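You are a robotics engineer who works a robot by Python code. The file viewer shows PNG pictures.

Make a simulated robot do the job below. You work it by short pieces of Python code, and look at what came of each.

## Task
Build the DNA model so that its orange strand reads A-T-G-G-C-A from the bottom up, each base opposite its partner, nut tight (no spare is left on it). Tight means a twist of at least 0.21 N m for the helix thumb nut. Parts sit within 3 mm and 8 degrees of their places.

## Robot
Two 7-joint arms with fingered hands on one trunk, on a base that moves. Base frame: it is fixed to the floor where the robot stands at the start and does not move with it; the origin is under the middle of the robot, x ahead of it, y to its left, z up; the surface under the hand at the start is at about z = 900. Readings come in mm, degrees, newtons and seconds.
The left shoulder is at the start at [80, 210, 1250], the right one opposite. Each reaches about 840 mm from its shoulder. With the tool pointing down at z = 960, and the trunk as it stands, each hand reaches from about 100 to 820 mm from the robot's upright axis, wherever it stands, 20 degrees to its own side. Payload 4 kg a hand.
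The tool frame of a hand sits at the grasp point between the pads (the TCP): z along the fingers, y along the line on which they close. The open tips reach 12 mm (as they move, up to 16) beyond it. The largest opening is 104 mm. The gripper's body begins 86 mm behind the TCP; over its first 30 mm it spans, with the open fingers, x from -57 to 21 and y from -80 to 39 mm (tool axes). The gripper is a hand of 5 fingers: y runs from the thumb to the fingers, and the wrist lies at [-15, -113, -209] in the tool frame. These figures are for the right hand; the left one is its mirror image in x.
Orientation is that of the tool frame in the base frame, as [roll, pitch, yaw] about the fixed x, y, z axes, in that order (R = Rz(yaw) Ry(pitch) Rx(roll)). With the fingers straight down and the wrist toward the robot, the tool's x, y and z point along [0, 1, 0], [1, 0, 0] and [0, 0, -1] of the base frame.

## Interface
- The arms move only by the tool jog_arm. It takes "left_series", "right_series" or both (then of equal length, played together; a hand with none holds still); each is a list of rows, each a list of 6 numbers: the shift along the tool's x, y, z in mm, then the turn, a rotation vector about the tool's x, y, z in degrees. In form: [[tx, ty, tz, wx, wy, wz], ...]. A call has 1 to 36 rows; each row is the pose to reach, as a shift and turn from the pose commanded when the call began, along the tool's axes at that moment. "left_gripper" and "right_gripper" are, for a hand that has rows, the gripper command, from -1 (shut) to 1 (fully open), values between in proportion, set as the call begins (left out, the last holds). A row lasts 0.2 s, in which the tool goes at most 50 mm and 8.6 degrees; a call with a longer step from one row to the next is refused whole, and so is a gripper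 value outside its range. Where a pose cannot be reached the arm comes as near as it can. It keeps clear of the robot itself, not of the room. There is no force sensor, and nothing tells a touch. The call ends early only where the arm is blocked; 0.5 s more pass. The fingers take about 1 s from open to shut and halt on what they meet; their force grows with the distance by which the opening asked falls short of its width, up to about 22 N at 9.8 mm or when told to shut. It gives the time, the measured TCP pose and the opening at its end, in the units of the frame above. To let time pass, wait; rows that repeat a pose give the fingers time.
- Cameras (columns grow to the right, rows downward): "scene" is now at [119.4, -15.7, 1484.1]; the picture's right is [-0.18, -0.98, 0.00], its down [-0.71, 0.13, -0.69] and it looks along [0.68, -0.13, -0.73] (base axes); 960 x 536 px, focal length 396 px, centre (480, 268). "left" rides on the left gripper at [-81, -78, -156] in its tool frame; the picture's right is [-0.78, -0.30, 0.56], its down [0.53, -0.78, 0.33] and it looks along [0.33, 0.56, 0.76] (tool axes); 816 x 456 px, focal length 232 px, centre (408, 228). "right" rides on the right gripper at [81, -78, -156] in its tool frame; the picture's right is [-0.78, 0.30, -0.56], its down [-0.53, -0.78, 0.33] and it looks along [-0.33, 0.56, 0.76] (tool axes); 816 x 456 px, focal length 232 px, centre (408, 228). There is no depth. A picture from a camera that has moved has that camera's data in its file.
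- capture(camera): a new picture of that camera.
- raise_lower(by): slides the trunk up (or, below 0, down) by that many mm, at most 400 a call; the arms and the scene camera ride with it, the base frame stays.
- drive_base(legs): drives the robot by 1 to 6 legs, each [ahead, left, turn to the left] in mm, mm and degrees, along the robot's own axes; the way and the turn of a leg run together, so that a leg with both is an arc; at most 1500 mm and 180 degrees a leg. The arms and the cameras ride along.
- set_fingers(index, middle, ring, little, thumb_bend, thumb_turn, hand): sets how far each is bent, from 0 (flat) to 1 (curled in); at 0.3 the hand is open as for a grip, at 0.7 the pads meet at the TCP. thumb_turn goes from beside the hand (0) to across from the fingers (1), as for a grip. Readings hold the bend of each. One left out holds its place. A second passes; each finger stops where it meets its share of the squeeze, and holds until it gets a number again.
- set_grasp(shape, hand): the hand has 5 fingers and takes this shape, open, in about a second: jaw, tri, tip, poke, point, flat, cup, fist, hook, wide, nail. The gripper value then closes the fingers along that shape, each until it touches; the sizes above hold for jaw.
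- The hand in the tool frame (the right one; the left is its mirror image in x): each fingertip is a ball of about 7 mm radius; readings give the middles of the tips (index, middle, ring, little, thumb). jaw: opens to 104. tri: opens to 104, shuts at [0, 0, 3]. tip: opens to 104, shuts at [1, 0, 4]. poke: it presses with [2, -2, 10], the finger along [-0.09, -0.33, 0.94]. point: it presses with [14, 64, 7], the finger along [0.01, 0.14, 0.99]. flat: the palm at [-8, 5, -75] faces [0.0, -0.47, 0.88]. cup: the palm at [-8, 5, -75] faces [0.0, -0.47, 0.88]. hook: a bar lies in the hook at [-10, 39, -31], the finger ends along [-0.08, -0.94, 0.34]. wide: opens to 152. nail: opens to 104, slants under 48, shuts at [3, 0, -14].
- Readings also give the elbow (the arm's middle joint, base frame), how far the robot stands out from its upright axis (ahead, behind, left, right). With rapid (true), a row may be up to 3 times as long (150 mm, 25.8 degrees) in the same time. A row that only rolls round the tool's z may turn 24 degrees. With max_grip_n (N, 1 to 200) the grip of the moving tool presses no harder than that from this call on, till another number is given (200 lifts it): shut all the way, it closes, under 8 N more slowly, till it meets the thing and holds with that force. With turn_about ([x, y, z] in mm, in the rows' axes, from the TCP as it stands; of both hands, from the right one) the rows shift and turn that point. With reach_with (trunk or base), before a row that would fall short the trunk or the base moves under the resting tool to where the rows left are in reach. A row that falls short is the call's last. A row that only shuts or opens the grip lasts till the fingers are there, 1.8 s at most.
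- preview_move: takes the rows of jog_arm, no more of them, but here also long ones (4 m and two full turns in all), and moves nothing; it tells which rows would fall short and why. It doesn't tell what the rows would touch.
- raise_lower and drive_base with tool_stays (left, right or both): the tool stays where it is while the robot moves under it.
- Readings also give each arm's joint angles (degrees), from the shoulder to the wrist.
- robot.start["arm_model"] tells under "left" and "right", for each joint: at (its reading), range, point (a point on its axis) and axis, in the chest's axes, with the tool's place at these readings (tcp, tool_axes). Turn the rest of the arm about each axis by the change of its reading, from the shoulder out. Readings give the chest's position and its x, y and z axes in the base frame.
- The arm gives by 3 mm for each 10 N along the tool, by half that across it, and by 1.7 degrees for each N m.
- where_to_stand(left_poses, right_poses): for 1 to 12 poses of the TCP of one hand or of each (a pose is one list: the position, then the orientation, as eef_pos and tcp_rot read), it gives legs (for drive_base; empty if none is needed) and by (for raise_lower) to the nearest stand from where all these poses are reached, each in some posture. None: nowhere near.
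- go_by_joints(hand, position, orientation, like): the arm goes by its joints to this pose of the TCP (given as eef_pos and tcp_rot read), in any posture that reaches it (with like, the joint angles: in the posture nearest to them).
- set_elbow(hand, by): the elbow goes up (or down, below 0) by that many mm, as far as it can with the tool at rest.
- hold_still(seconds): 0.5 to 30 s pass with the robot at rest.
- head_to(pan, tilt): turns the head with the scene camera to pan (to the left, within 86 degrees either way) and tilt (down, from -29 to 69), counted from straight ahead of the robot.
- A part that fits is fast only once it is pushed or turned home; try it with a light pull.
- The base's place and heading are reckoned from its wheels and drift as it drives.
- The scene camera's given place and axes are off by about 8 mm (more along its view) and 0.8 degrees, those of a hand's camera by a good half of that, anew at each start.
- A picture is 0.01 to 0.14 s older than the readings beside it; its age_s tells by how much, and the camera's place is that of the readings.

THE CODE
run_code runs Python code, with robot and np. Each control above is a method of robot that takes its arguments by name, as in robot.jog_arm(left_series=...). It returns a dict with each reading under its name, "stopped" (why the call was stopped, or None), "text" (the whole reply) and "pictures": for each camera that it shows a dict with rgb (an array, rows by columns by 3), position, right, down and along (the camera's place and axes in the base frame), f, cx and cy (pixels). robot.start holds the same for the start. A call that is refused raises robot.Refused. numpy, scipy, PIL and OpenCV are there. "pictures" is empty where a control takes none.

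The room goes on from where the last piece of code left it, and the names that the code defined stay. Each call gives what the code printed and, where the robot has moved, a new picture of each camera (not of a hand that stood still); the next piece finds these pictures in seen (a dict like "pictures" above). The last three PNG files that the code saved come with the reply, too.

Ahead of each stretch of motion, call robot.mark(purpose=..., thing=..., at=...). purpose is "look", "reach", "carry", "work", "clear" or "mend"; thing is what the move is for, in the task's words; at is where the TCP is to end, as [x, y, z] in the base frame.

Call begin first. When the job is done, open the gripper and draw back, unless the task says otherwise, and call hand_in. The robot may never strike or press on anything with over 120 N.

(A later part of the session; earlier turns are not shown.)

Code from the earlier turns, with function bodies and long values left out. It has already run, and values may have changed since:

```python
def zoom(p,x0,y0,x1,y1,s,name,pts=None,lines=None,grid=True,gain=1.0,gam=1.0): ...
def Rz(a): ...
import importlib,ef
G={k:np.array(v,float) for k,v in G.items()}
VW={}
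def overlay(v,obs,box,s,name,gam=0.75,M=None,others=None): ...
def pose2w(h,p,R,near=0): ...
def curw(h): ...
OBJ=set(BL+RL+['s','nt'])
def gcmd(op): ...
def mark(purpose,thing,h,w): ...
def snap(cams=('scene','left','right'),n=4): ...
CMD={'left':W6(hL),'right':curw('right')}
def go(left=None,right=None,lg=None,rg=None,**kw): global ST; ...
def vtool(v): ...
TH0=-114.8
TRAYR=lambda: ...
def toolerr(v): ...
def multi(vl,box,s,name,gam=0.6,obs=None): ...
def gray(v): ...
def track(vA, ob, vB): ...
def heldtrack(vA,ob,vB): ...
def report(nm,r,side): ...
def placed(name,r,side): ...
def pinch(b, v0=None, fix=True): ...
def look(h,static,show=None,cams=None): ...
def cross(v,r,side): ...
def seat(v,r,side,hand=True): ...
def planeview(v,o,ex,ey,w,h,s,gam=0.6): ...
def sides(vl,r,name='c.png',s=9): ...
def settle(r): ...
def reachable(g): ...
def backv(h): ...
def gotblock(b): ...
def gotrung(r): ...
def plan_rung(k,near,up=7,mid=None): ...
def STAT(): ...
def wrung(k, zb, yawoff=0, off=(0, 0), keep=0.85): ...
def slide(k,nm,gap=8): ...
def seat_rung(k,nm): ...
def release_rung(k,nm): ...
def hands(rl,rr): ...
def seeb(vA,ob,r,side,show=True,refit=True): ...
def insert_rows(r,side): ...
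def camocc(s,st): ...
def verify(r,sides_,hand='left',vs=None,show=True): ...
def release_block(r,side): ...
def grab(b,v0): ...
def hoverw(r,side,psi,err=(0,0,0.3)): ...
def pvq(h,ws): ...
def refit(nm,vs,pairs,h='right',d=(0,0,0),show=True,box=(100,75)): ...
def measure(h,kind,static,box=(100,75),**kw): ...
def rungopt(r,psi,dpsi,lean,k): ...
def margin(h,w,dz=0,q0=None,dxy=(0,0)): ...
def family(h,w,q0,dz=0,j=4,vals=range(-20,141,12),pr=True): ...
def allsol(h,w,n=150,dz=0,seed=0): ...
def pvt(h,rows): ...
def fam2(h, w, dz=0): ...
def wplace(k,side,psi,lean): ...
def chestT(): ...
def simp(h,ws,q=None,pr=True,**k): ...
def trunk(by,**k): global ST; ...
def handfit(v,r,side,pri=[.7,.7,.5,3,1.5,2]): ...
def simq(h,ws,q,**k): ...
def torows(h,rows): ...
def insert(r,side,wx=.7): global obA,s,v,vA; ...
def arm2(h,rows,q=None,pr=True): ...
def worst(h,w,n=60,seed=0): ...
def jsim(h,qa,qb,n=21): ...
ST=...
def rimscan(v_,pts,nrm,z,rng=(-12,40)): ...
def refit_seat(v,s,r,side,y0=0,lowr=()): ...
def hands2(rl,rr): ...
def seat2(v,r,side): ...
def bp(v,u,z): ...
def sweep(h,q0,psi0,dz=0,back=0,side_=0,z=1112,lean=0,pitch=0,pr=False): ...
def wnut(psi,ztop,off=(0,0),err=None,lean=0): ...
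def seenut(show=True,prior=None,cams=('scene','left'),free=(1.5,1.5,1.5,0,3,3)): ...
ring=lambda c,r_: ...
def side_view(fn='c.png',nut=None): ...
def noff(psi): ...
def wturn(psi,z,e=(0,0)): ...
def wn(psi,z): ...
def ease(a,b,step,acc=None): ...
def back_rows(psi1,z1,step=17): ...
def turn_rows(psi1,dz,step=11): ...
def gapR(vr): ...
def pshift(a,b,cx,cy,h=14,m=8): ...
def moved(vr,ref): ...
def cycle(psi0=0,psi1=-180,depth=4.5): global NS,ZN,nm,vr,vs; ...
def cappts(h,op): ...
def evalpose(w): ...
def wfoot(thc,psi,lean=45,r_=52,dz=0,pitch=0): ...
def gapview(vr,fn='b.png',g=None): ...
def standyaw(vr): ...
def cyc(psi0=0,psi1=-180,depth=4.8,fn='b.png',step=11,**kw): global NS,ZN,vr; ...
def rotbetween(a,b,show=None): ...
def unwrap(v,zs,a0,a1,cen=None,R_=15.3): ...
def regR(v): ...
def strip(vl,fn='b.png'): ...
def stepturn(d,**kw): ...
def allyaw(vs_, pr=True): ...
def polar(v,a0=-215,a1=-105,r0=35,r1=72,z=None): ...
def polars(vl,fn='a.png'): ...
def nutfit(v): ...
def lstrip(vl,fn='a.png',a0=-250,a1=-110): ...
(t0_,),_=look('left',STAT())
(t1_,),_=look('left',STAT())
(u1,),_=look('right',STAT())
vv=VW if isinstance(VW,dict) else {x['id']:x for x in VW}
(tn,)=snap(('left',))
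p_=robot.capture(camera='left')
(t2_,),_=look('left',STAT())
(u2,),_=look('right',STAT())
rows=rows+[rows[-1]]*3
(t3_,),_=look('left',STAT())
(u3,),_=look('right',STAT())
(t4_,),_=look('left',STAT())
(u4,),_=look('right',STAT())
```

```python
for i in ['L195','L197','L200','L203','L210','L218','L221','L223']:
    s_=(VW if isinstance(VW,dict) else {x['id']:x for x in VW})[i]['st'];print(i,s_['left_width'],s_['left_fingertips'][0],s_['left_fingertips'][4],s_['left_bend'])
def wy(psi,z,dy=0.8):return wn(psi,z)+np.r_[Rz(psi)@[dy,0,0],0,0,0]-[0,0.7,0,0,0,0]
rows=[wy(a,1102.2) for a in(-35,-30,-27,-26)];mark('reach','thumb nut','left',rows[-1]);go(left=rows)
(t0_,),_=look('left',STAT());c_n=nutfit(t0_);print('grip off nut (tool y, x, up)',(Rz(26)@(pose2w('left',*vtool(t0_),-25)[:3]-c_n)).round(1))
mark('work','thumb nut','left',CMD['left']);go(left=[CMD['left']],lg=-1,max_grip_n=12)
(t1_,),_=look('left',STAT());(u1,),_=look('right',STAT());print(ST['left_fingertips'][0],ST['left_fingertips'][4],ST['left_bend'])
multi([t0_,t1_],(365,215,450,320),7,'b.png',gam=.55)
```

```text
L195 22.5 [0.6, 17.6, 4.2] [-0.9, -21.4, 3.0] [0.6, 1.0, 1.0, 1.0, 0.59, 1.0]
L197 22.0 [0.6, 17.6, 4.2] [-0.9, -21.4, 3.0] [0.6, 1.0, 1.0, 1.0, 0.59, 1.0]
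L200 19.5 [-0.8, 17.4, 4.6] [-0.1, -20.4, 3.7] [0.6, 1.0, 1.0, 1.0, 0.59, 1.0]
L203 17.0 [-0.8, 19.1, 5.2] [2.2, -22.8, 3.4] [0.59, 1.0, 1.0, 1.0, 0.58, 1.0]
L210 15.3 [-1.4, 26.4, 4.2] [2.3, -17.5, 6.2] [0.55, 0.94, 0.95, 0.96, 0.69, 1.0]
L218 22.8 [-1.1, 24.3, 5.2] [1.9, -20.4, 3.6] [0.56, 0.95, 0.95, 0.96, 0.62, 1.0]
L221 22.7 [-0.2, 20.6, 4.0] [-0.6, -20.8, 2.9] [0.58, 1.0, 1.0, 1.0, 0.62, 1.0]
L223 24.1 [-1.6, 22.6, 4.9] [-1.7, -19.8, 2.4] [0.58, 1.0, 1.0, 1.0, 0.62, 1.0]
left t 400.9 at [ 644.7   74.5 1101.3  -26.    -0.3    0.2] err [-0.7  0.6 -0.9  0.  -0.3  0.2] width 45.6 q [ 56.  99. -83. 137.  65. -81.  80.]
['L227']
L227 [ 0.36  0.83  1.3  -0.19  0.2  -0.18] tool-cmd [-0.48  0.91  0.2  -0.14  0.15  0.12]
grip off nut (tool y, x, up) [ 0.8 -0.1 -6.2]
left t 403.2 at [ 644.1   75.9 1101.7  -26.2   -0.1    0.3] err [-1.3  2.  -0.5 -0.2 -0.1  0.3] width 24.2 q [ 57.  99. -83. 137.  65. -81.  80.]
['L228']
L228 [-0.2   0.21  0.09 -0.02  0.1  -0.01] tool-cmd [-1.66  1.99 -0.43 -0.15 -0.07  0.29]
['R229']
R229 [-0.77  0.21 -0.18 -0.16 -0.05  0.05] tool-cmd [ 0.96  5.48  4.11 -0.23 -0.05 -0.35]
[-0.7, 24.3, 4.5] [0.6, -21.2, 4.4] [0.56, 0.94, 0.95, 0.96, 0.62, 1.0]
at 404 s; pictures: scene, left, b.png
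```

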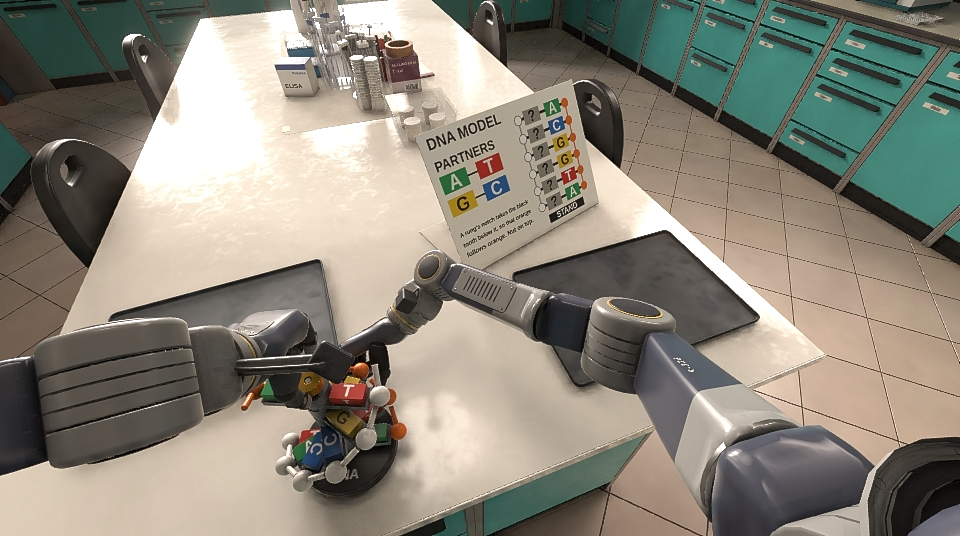

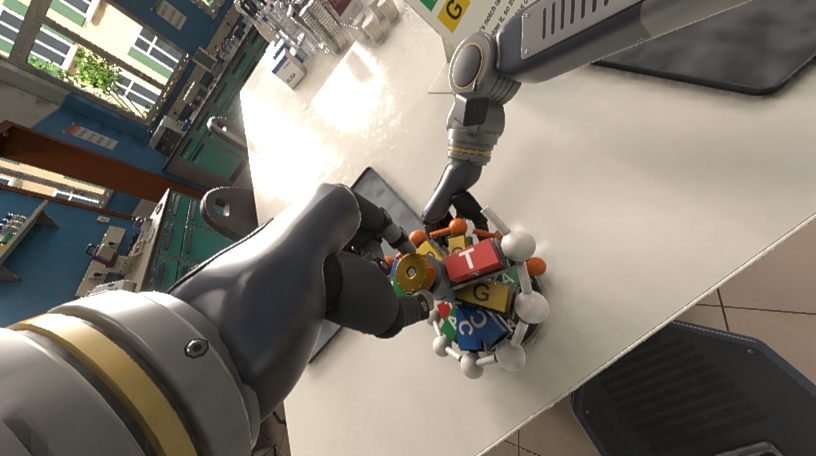

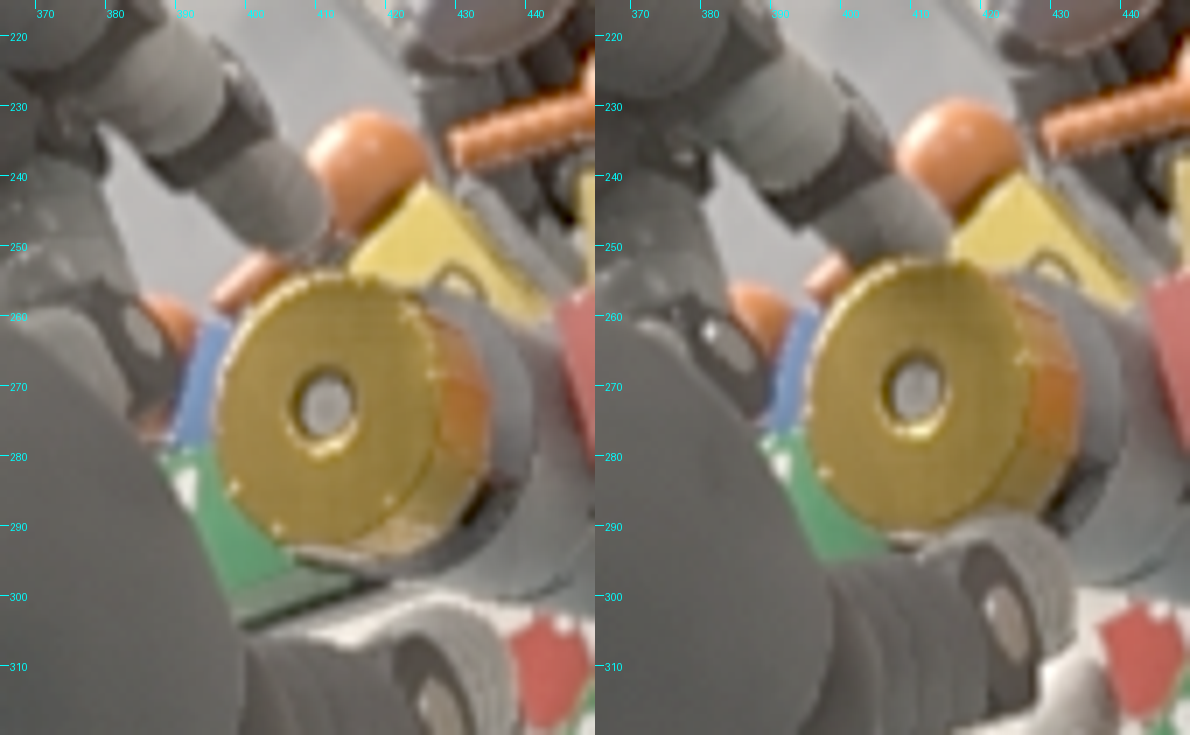

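```python
p_=robot.capture(camera='left');print(p_['text'])
tn,un,sn=snap(('left','right','scene'))
multi([t1_,tn],(365,215,450,320),7,'a.png',gam=.5);zoom(un,20,0,260,90,5,'b.png',gam=.5);zoom(sn,255,340,365,430,9,'c.png',gam=.5)
```

```text
taken
['L230', 'R230', 'S230']
at 404 s; pictures: a.png, b.png, c.png
```

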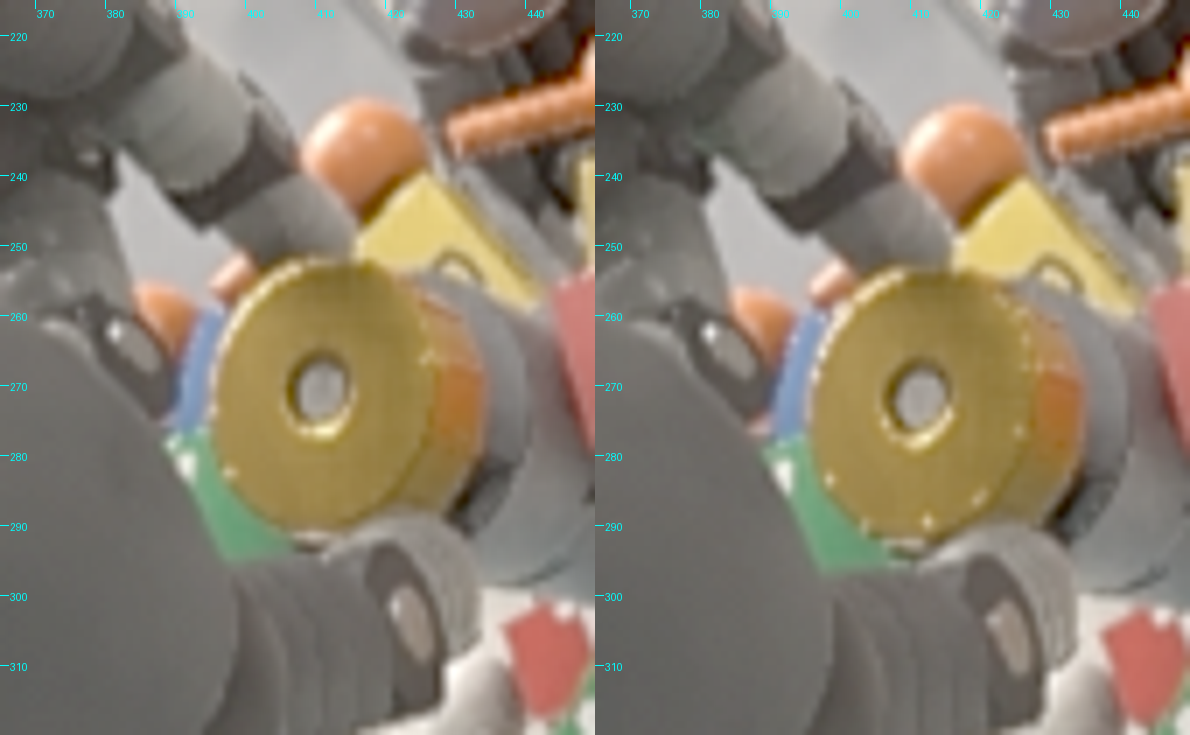

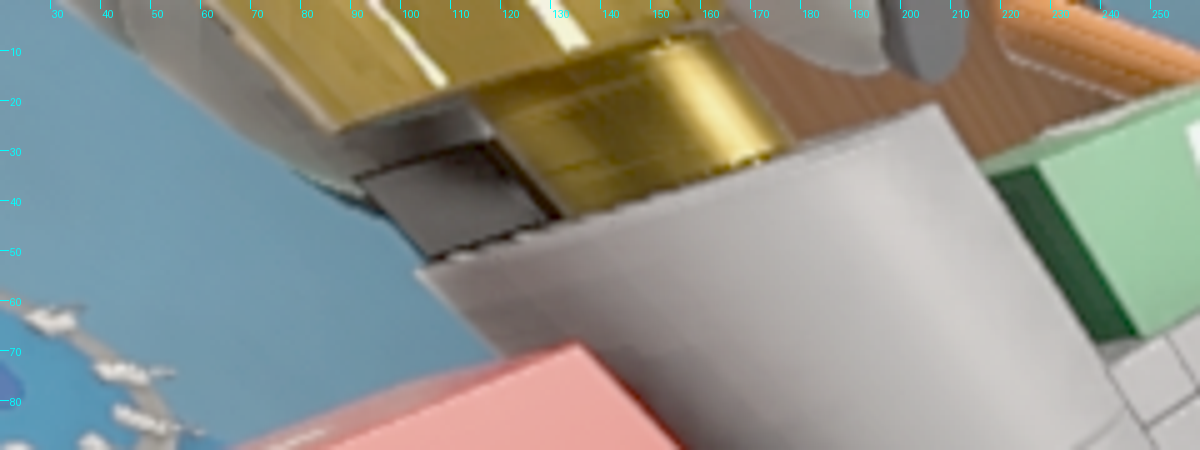

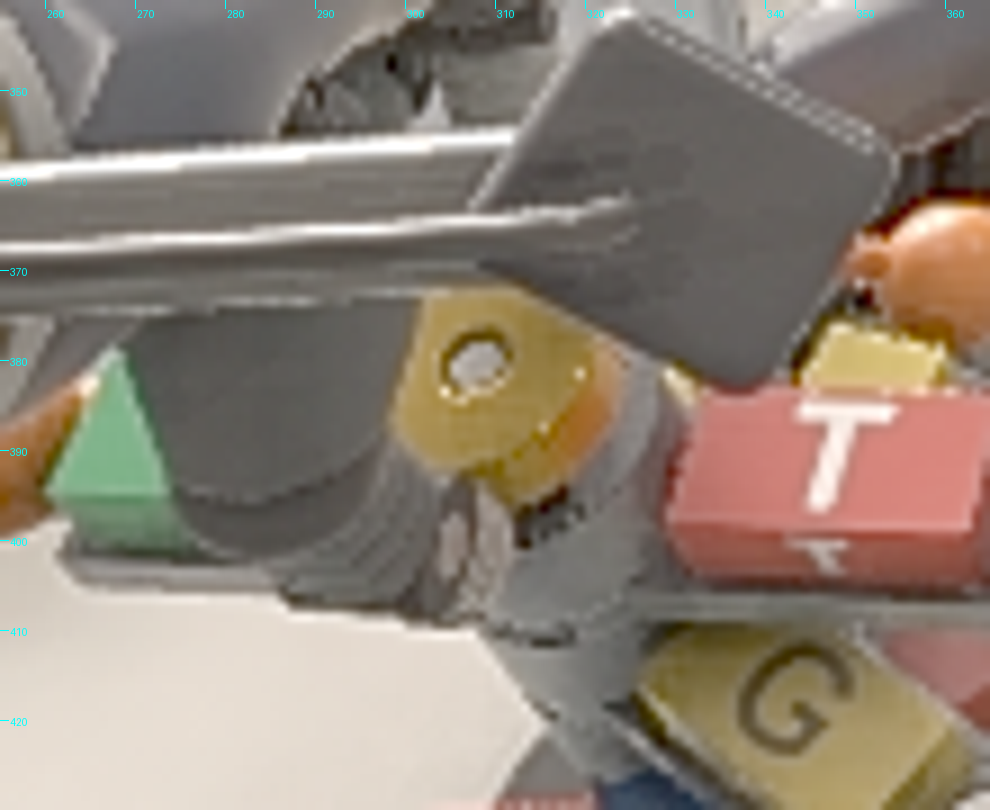

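```python
go(left=[CMD['left']],lg=-1,max_grip_n=16)
print(ST['left_fingertips'][0],ST['left_fingertips'][4],ST['left_bend'])
(t2_,),_=look('left',STAT());(u2,),_=look('right',STAT())
multi([tn,t2_],(365,215,450,320),7,'a.png',gam=.5);multi([un,u2],(60,0,230,60),4,'b.png',gam=.5)
```

```text
left t 404.6 at [ 645.    73.3 1101.4  -26.3   -0.3    0.2] err [-0.4 -0.6 -0.8 -0.3 -0.3  0.2] width 24.1 q [ 56.  99. -83. 137.  65. -81.  80.]
[-1.0, 19.8, 4.2] [2.3, -22.1, 2.8] [0.59, 0.97, 0.99, 1.0, 0.61, 1.0]
['L231']
L231 [ 0.81  0.99  0.47 -0.12  0.09 -0.04] tool-cmd [-0.6   0.71 -0.35 -0.27 -0.02  0.23]
['R232']
R232 [-0.83  0.1  -0.19 -0.16 -0.04  0.04] tool-cmd [ 0.91  5.42  4.11 -0.25 -0.03 -0.37]
at 405 s; pictures: scene, a.png, b.png
```

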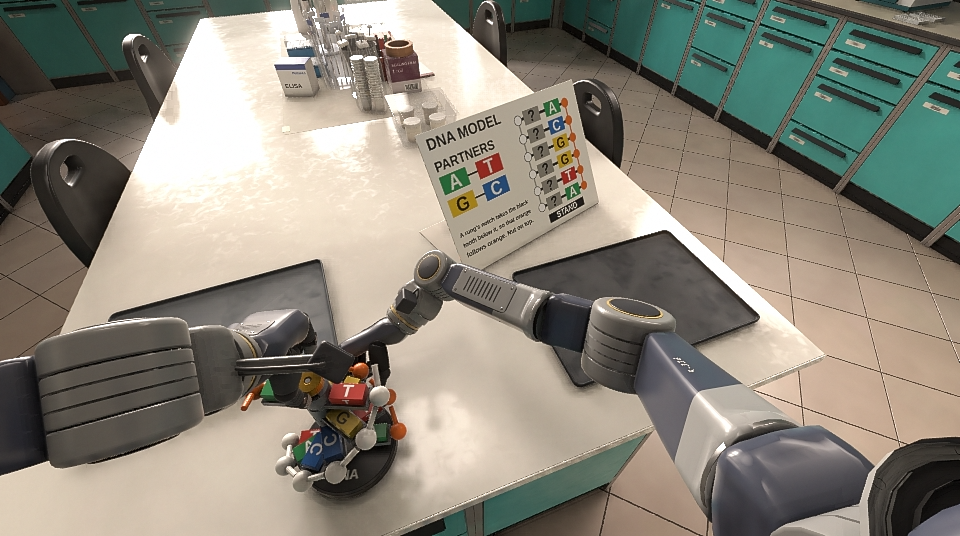

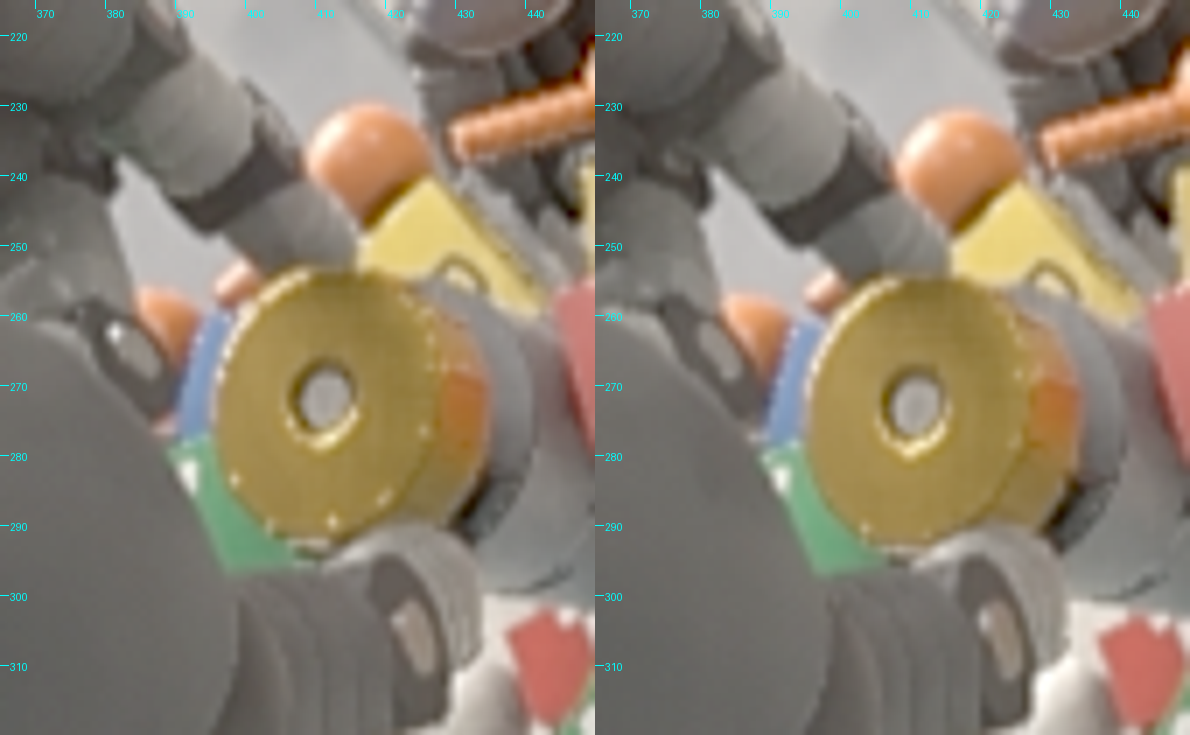

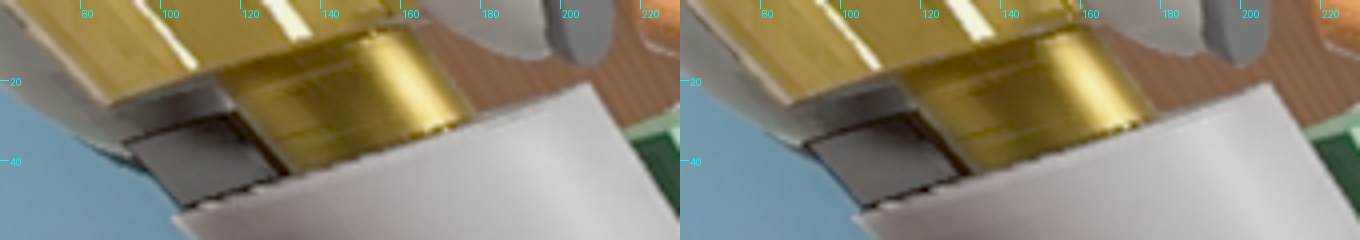

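```python
rows=turn_rows(-40,0,6)[1:];rows=rows+[rows[-1]]*2
mark('work','thumb nut','left',rows[-1]);go(left=rows)
(t3_,),_=look('left',STAT());(u3,),_=look('right',STAT());print(ST['left_fingertips'][0],ST['left_fingertips'][4],ST['left_bend'])
multi([t2_,t3_],(365,215,450,320),7,'b.png',gam=.55);multi([u2,u3],(60,0,230,60),4,'c.png',gam=.6);lstrip([t2_,t3_],a0=-220,a1=-90)
print([pshift(u2,u3,*u_).round(1) for u_ in((470,90),(395,230),(295,352),(350,70))])
```

```text
left t 406.3 at [ 642.4   76.6 1103.6  -39.9   -0.2    0.3] err [-2.7  2.7  1.4  0.1 -0.2  0.3] width 4.4 q [ 64.  97. -82. 136.  69. -70.  60.]
['L233']
L233 [-0.   -0.33  0.61 -0.1   0.06 -0.03] tool-cmd [-2.5   1.83  1.29  0.08 -0.03  0.26]
['R234']
R234 [-1.24  0.21 -0.13 -0.14 -0.03  0.03] tool-cmd [ 0.74  5.49  4.18 -0.32 -0.12 -0.3 ]
[-1.3, 23.7, 5.4] [-0.1, -20.3, 6.0] [0.55, 0.95, 0.95, 0.96, 0.69, 1.0]
[array([-0.3, -0.2]), array([0.4, 0.1]), array([ 0.7, -0.2]), array([ 0.4, -0.3])]
at 406 s; pictures: scene, left, b.png, c.png, a.png
```

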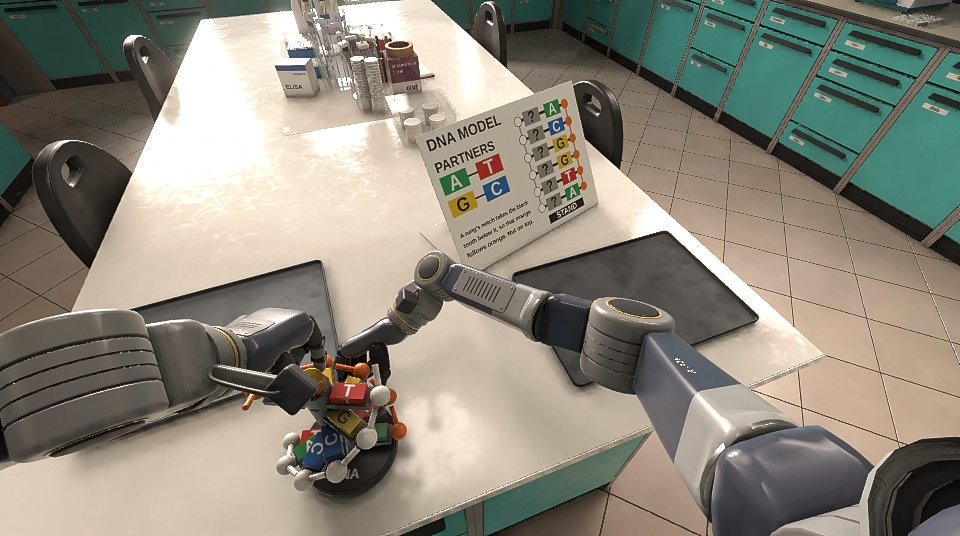

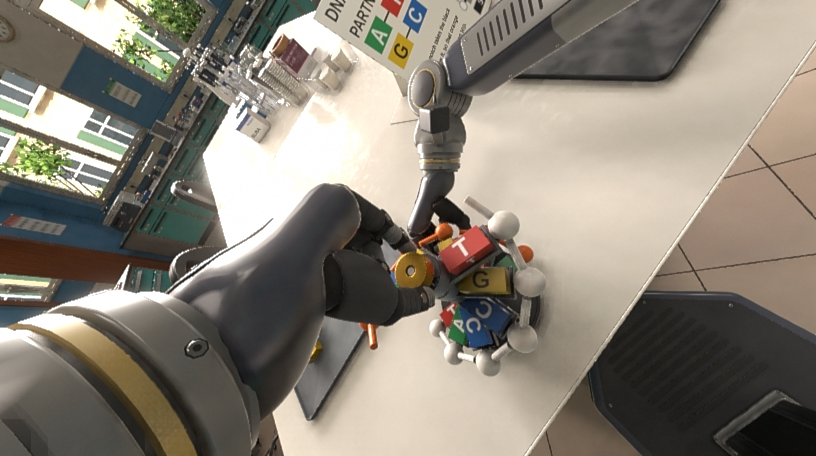

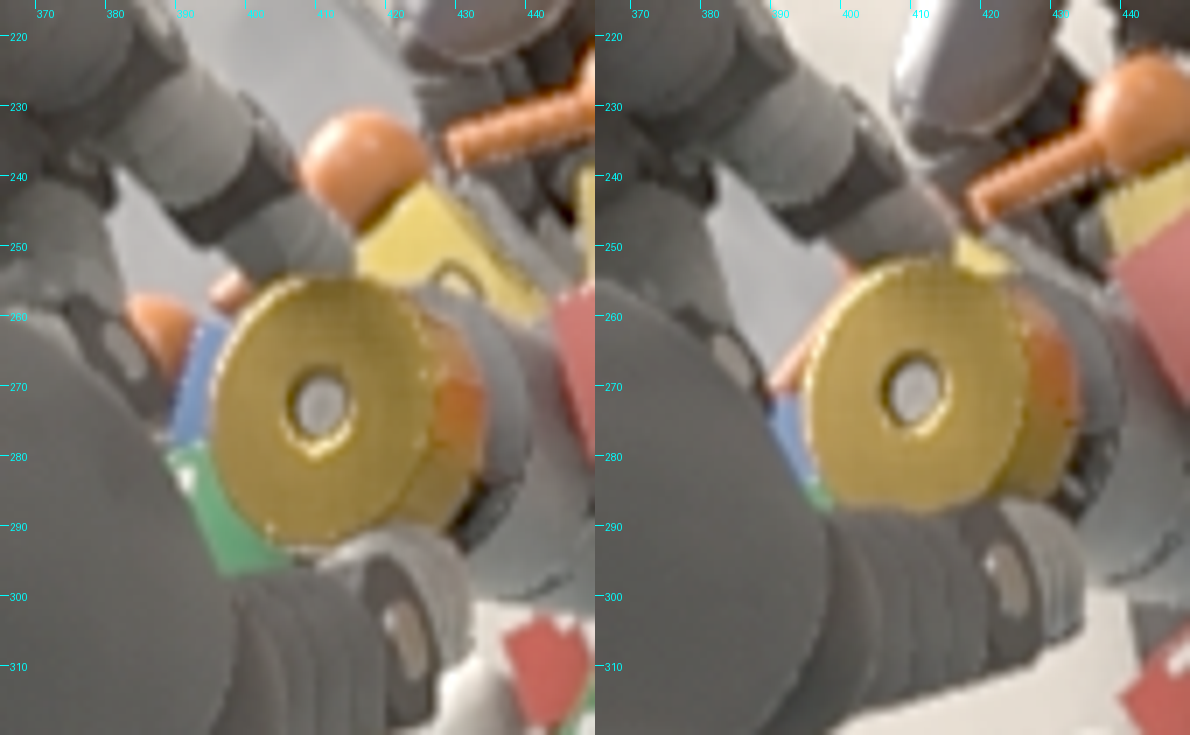

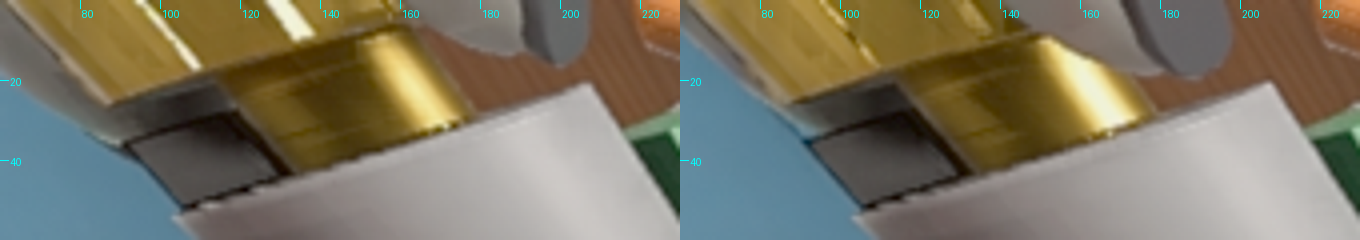

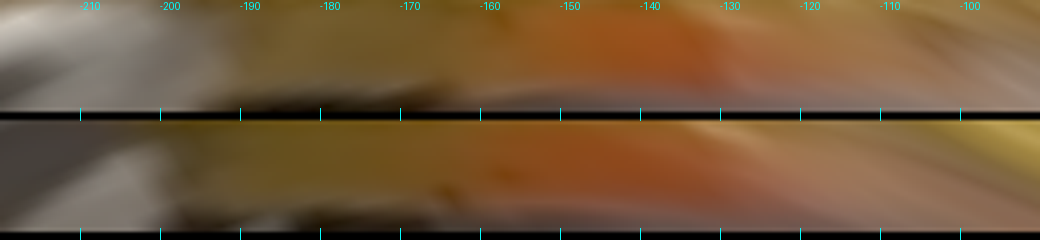

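```python
c=CMD['left'].copy()
rows=[c]+[wy(a,1102.7,0.3) for a in(-44,-50,-53,-54)];mark('reach','thumb nut','left',rows[-1]);go(left=rows,lg=gcmd(44))
(t0_,),_=look('left',STAT());(u0,),_=look('right',STAT());c_n=nutfit(t0_);e=Rz(54)@(pose2w('left',*vtool(t0_),-54)[:3]-c_n);print('grip off nut (tool y, x, up)',e.round(1),ST['left_fingertips'][0],ST['left_fingertips'][4])
s,=snap(('scene',));camocc(s,s['st']);y=allyaw([s,t0_,u0]);lstrip([t2_,t0_],a0=-240,a1=-110)
if np.hypot(e[0],e[1])<1.8 and 4.6<-e[2]<6.6:
    mark('work','thumb nut','left',CMD['left']);go(left=[CMD['left']],lg=-1,max_grip_n=200);print(ST['left_fingertips'][0],ST['left_fingertips'][4],ST['left_bend'])
    t1_,=snap(('left',));multi([t0_,t1_],(365,215,450,320),7,'b.png',gam=.55)
```

```text
left t 408.5 at [ 644.1   72.9 1102.8  -53.9    0.2    0. ] err [-0.8 -1.2  0.1  0.1  0.2  0. ] width 42.5 q [ 69.  95. -81. 133.  78. -62.  37.]
['L235']
L235 [ 0.96  0.23  0.35  0.03 -0.01 -0.03] tool-cmd [-0.54 -0.51  0.48  0.15  0.27  0.06]
['R236']
R236 [-1.18  0.31 -0.13 -0.17 -0.05  0.03] tool-cmd [ 0.92  5.51  4.12 -0.25 -0.04 -0.34]
grip off nut (tool y, x, up) [ 1.1 -1.2 -5.4] [-0.9, 27.5, 4.3] [-0.5, -29.9, 2.5]
['S237']
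yaw off nominal [ -1.9  -5.2  -4.3  -4.6  -6.  -10.4] height [ 0.1  0.   0.1  0.  -0.2 -0.3] n [array([-0.4 ,  0.36,  1.32,  0.01,  0.04, -0.  ]), array([ 1.04,  0.15,  0.65,  0.03,  0.06, -0.04]), array([-1.05,  0.4 , -0.23, -0.17, -0.06,  0.05])]
left t 410.4 at [ 643.5   74.9 1102.1  -53.8    0.3    0.2] err [-1.4  0.8 -0.6  0.2  0.3  0.2] width 29.4 q [ 70.  95. -81. 133.  78. -62.  37.]
[-1.4, 23.2, 4.9] [-0.6, -22.0, 3.2] [0.58, 0.94, 0.95, 0.97, 0.61, 1.0]
['L238']
at 410 s; pictures: scene, left, a.png, b.png
```

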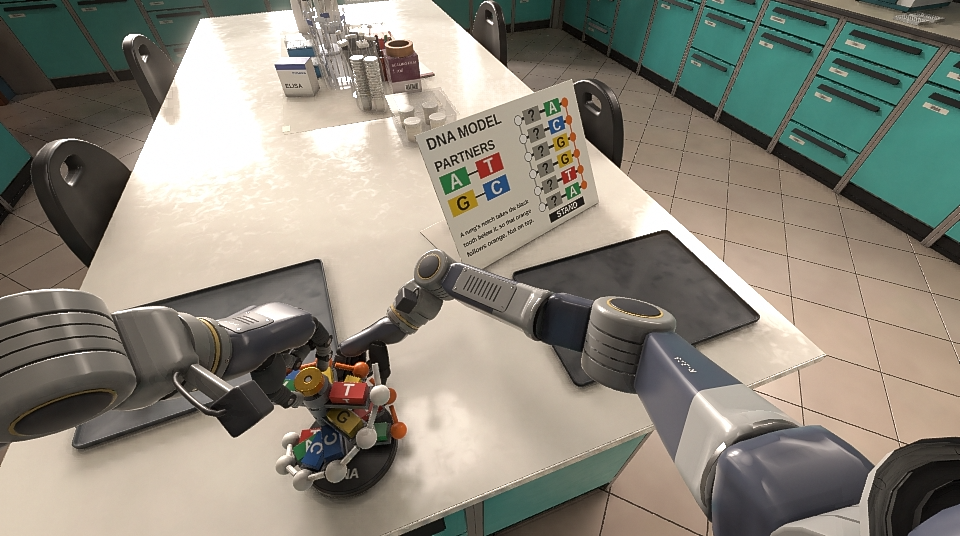

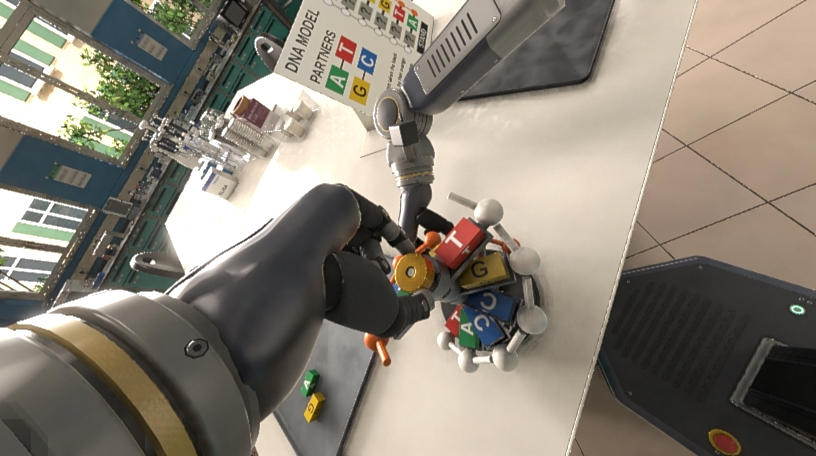

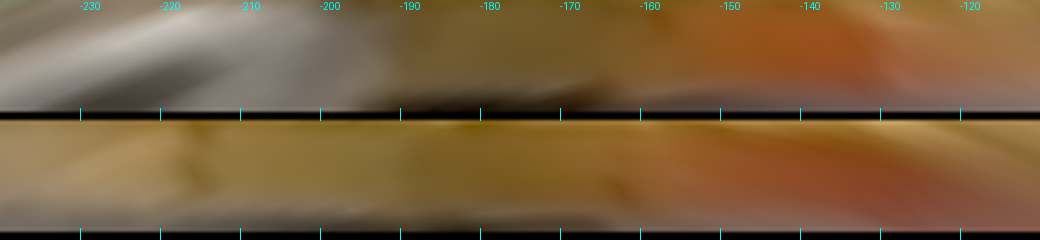

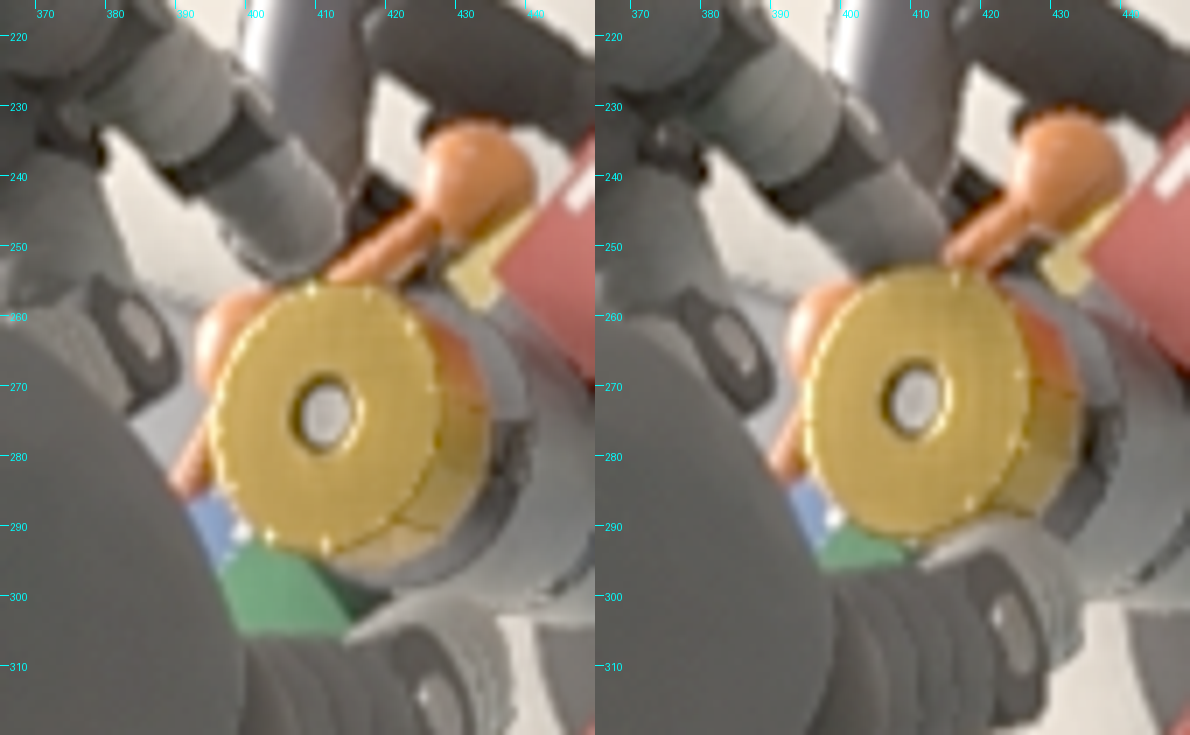

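```python
ST=robot.hold_still(seconds=1.0);print(ST['t'],curw('left')-CMD['left'],ST['left_width'],ST['left_fingertips'][0],ST['left_fingertips'][4],ST['left_bend'])
t2_,s=snap(('left','scene'));multi([t1_,t2_],(365,215,450,320),7,'b.png',gam=.55);zoom(s,255,340,365,430,9,'c.png',gam=.5)
```

```text
411.4 [-1.23  0.67 -0.5   0.2   0.3   0.2 ] 26.0 [0.0, 23.8, 5.0] [-0.4, -22.2, 4.6] [0.57, 0.94, 0.95, 0.96, 0.61, 1.0]
['L239', 'S239']
at 412 s; pictures: scene, left, b.png, c.png
```

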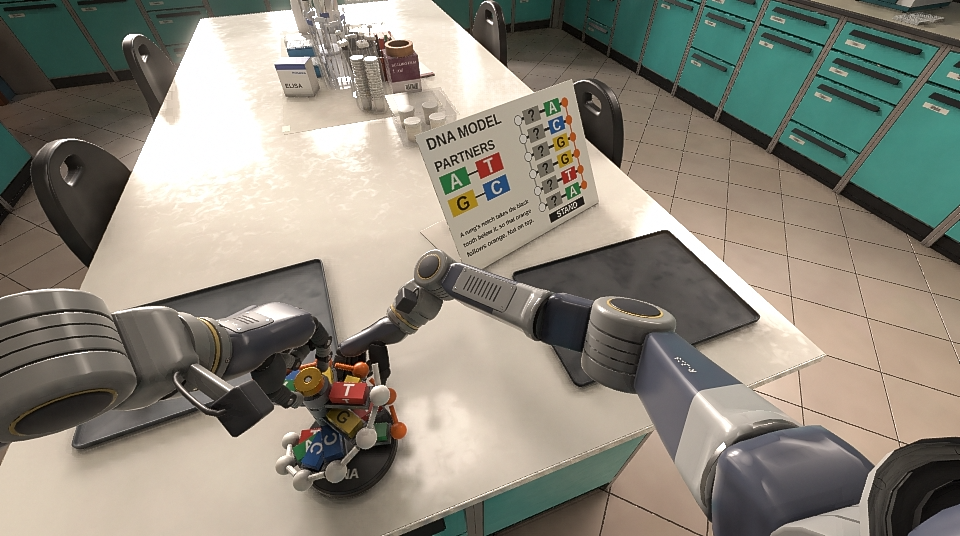

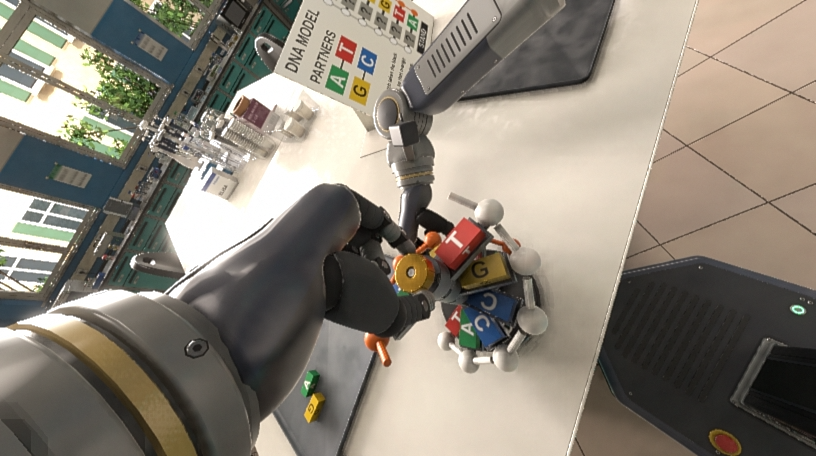

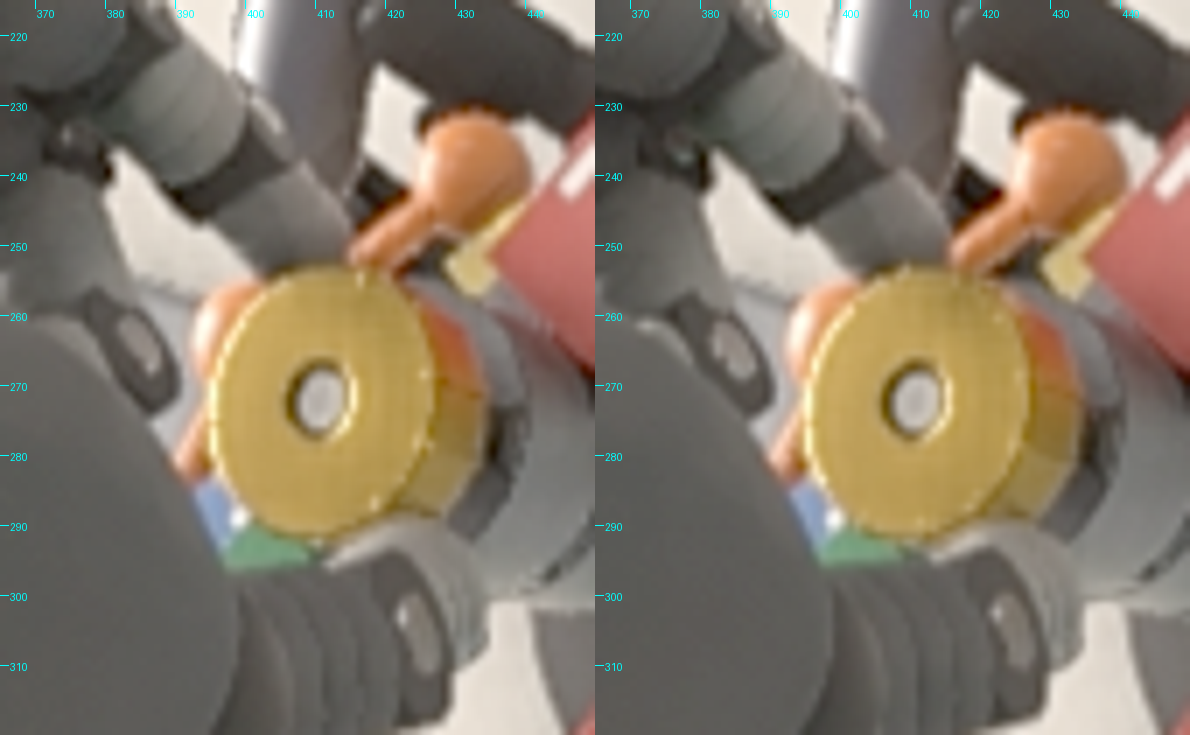

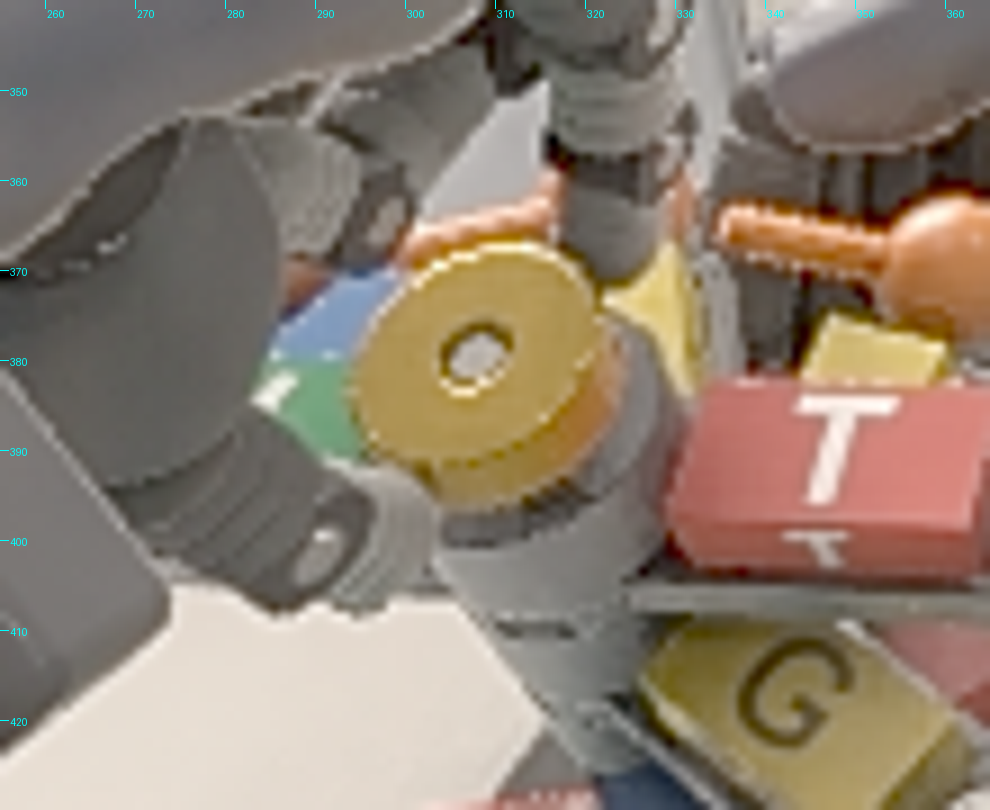

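```python
ST=robot.set_fingers(index=0.7,hand='left');print(ST['t'],ST['stopped'],curw('left')-CMD['left'],ST['left_width'],ST['left_fingertips'][0],ST['left_fingertips'][4],ST['left_bend'],ST['left_shape'])
t3_,u3=snap(('left','right'));multi([t2_,t3_],(365,215,450,320),7,'b.png',gam=.55)
```

```text
412.8 None [-1.03  2.68 -0.6   0.2   0.2   0.2 ] 28.3 [-6.8, 24.0, 6.7] [-0.2, -19.3, 2.4] [0.54, 0.95, 0.97, 0.98, 0.61, 1.0] fingers
['L240', 'R240']
at 413 s; pictures: scene, b.png
```

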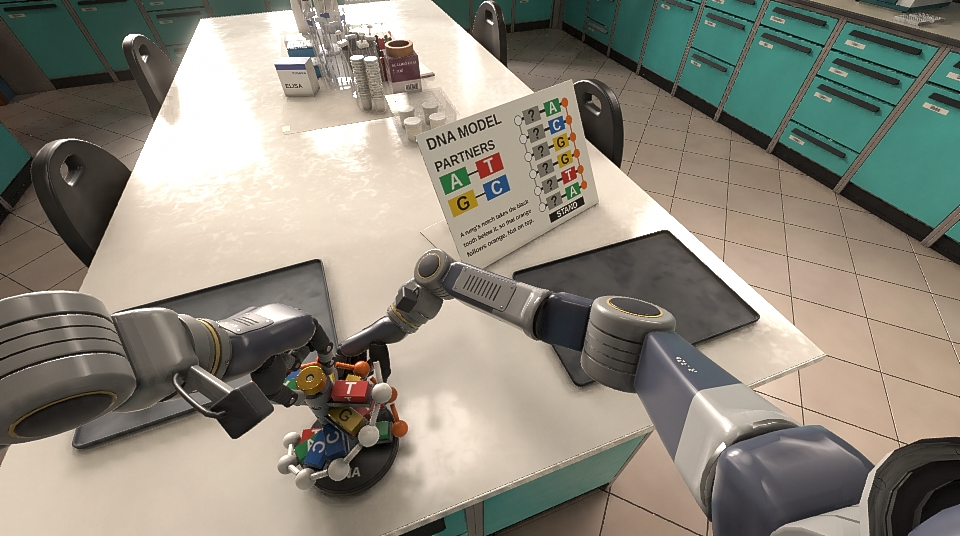

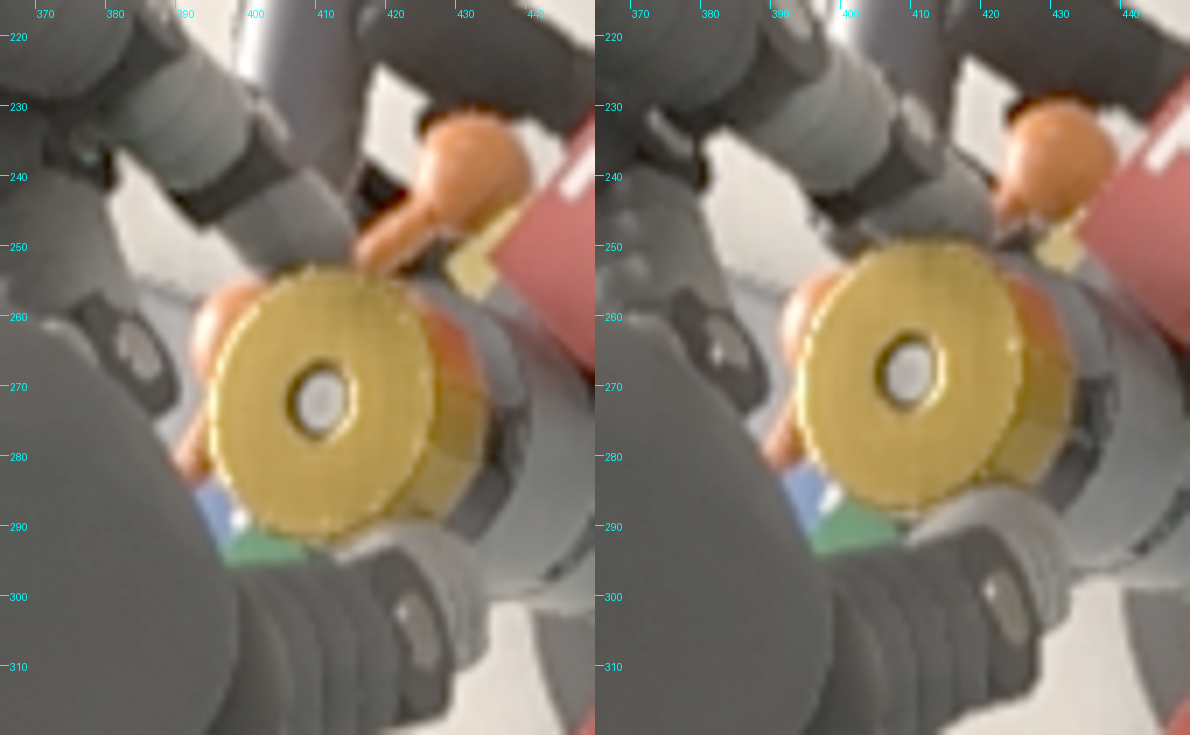

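```python
mark('clear','thumb nut','left',CMD['left']);go(left=[CMD['left']],lg=gcmd(46))
print(ST['left_shape'],ST['left_fingertips'],ST['left_bend'])
(t0_,),_=look('left',STAT());(u0,),_=look('right',STAT());s,=snap(('scene',));camocc(s,s['st'])
G['rP5'][3]=TH0+180-7.5;y=allyaw([s,t0_,u0]);lstrip([t2_,t0_],a0=-240,a1=-110)
u=ef.pj(s,ef.campose(s,G),G['rP3'][:3]);overlay(s,['s']+[o for o in OBJ if o[:2] in('rP','bP')],(u[0]-95,u[1]-75,u[0]+95,u[1]+85),6,'b.png')
overlay(u0,['s']+[o for o in OBJ if o[:2] in('rP','bP')],(0,0,450,400),3,'c.png',gam=.6)
```

```text
left t 413.6 at [ 644.8   73.5 1103.3  -53.8    0.1   -0. ] err [-0.1 -0.6  0.6  0.2  0.1 -0. ] width 44.5 q [ 70.  95. -81. 133.  78. -62.  37.]
tip [[0.3, 30.3, 3.9], [8.5, -2.3, -47.2], [25.0, -8.1, -55.8], [37.1, -8.7, -62.3], [-0.1, -30.7, 3.8]] [0.52, 0.93, 0.95, 0.96, 0.53, 1.0]
['L241']
L241 [-0.38  1.91  0.07  0.07 -0.08 -0.61] tool-cmd [-0.59  0.87  0.68 -0.44  0.1   0.11]
['R242']
R242 [-1.94  2.06  0.3  -0.11  0.08 -0.25] tool-cmd [ 0.75  5.99  4.09 -0.51  0.1  -0.18]
['S243']
yaw off nominal [-1.4 -4.6 -3.7 -4.  -5.4 -9.8] height [-0.1 -0.1 -0.  -0.1 -0.3 -0.4] n [array([-0.2 ,  1.38,  0.96,  0.07,  0.07, -0.05]), array([-0.12,  1.71, -0.12, -0.06,  0.1 , -0.26]), array([-1.52,  1.89,  0.3 , -0.21, -0.11, -0.08])]
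at 414 s; pictures: scene, left, a.png, b.png, c.png
```

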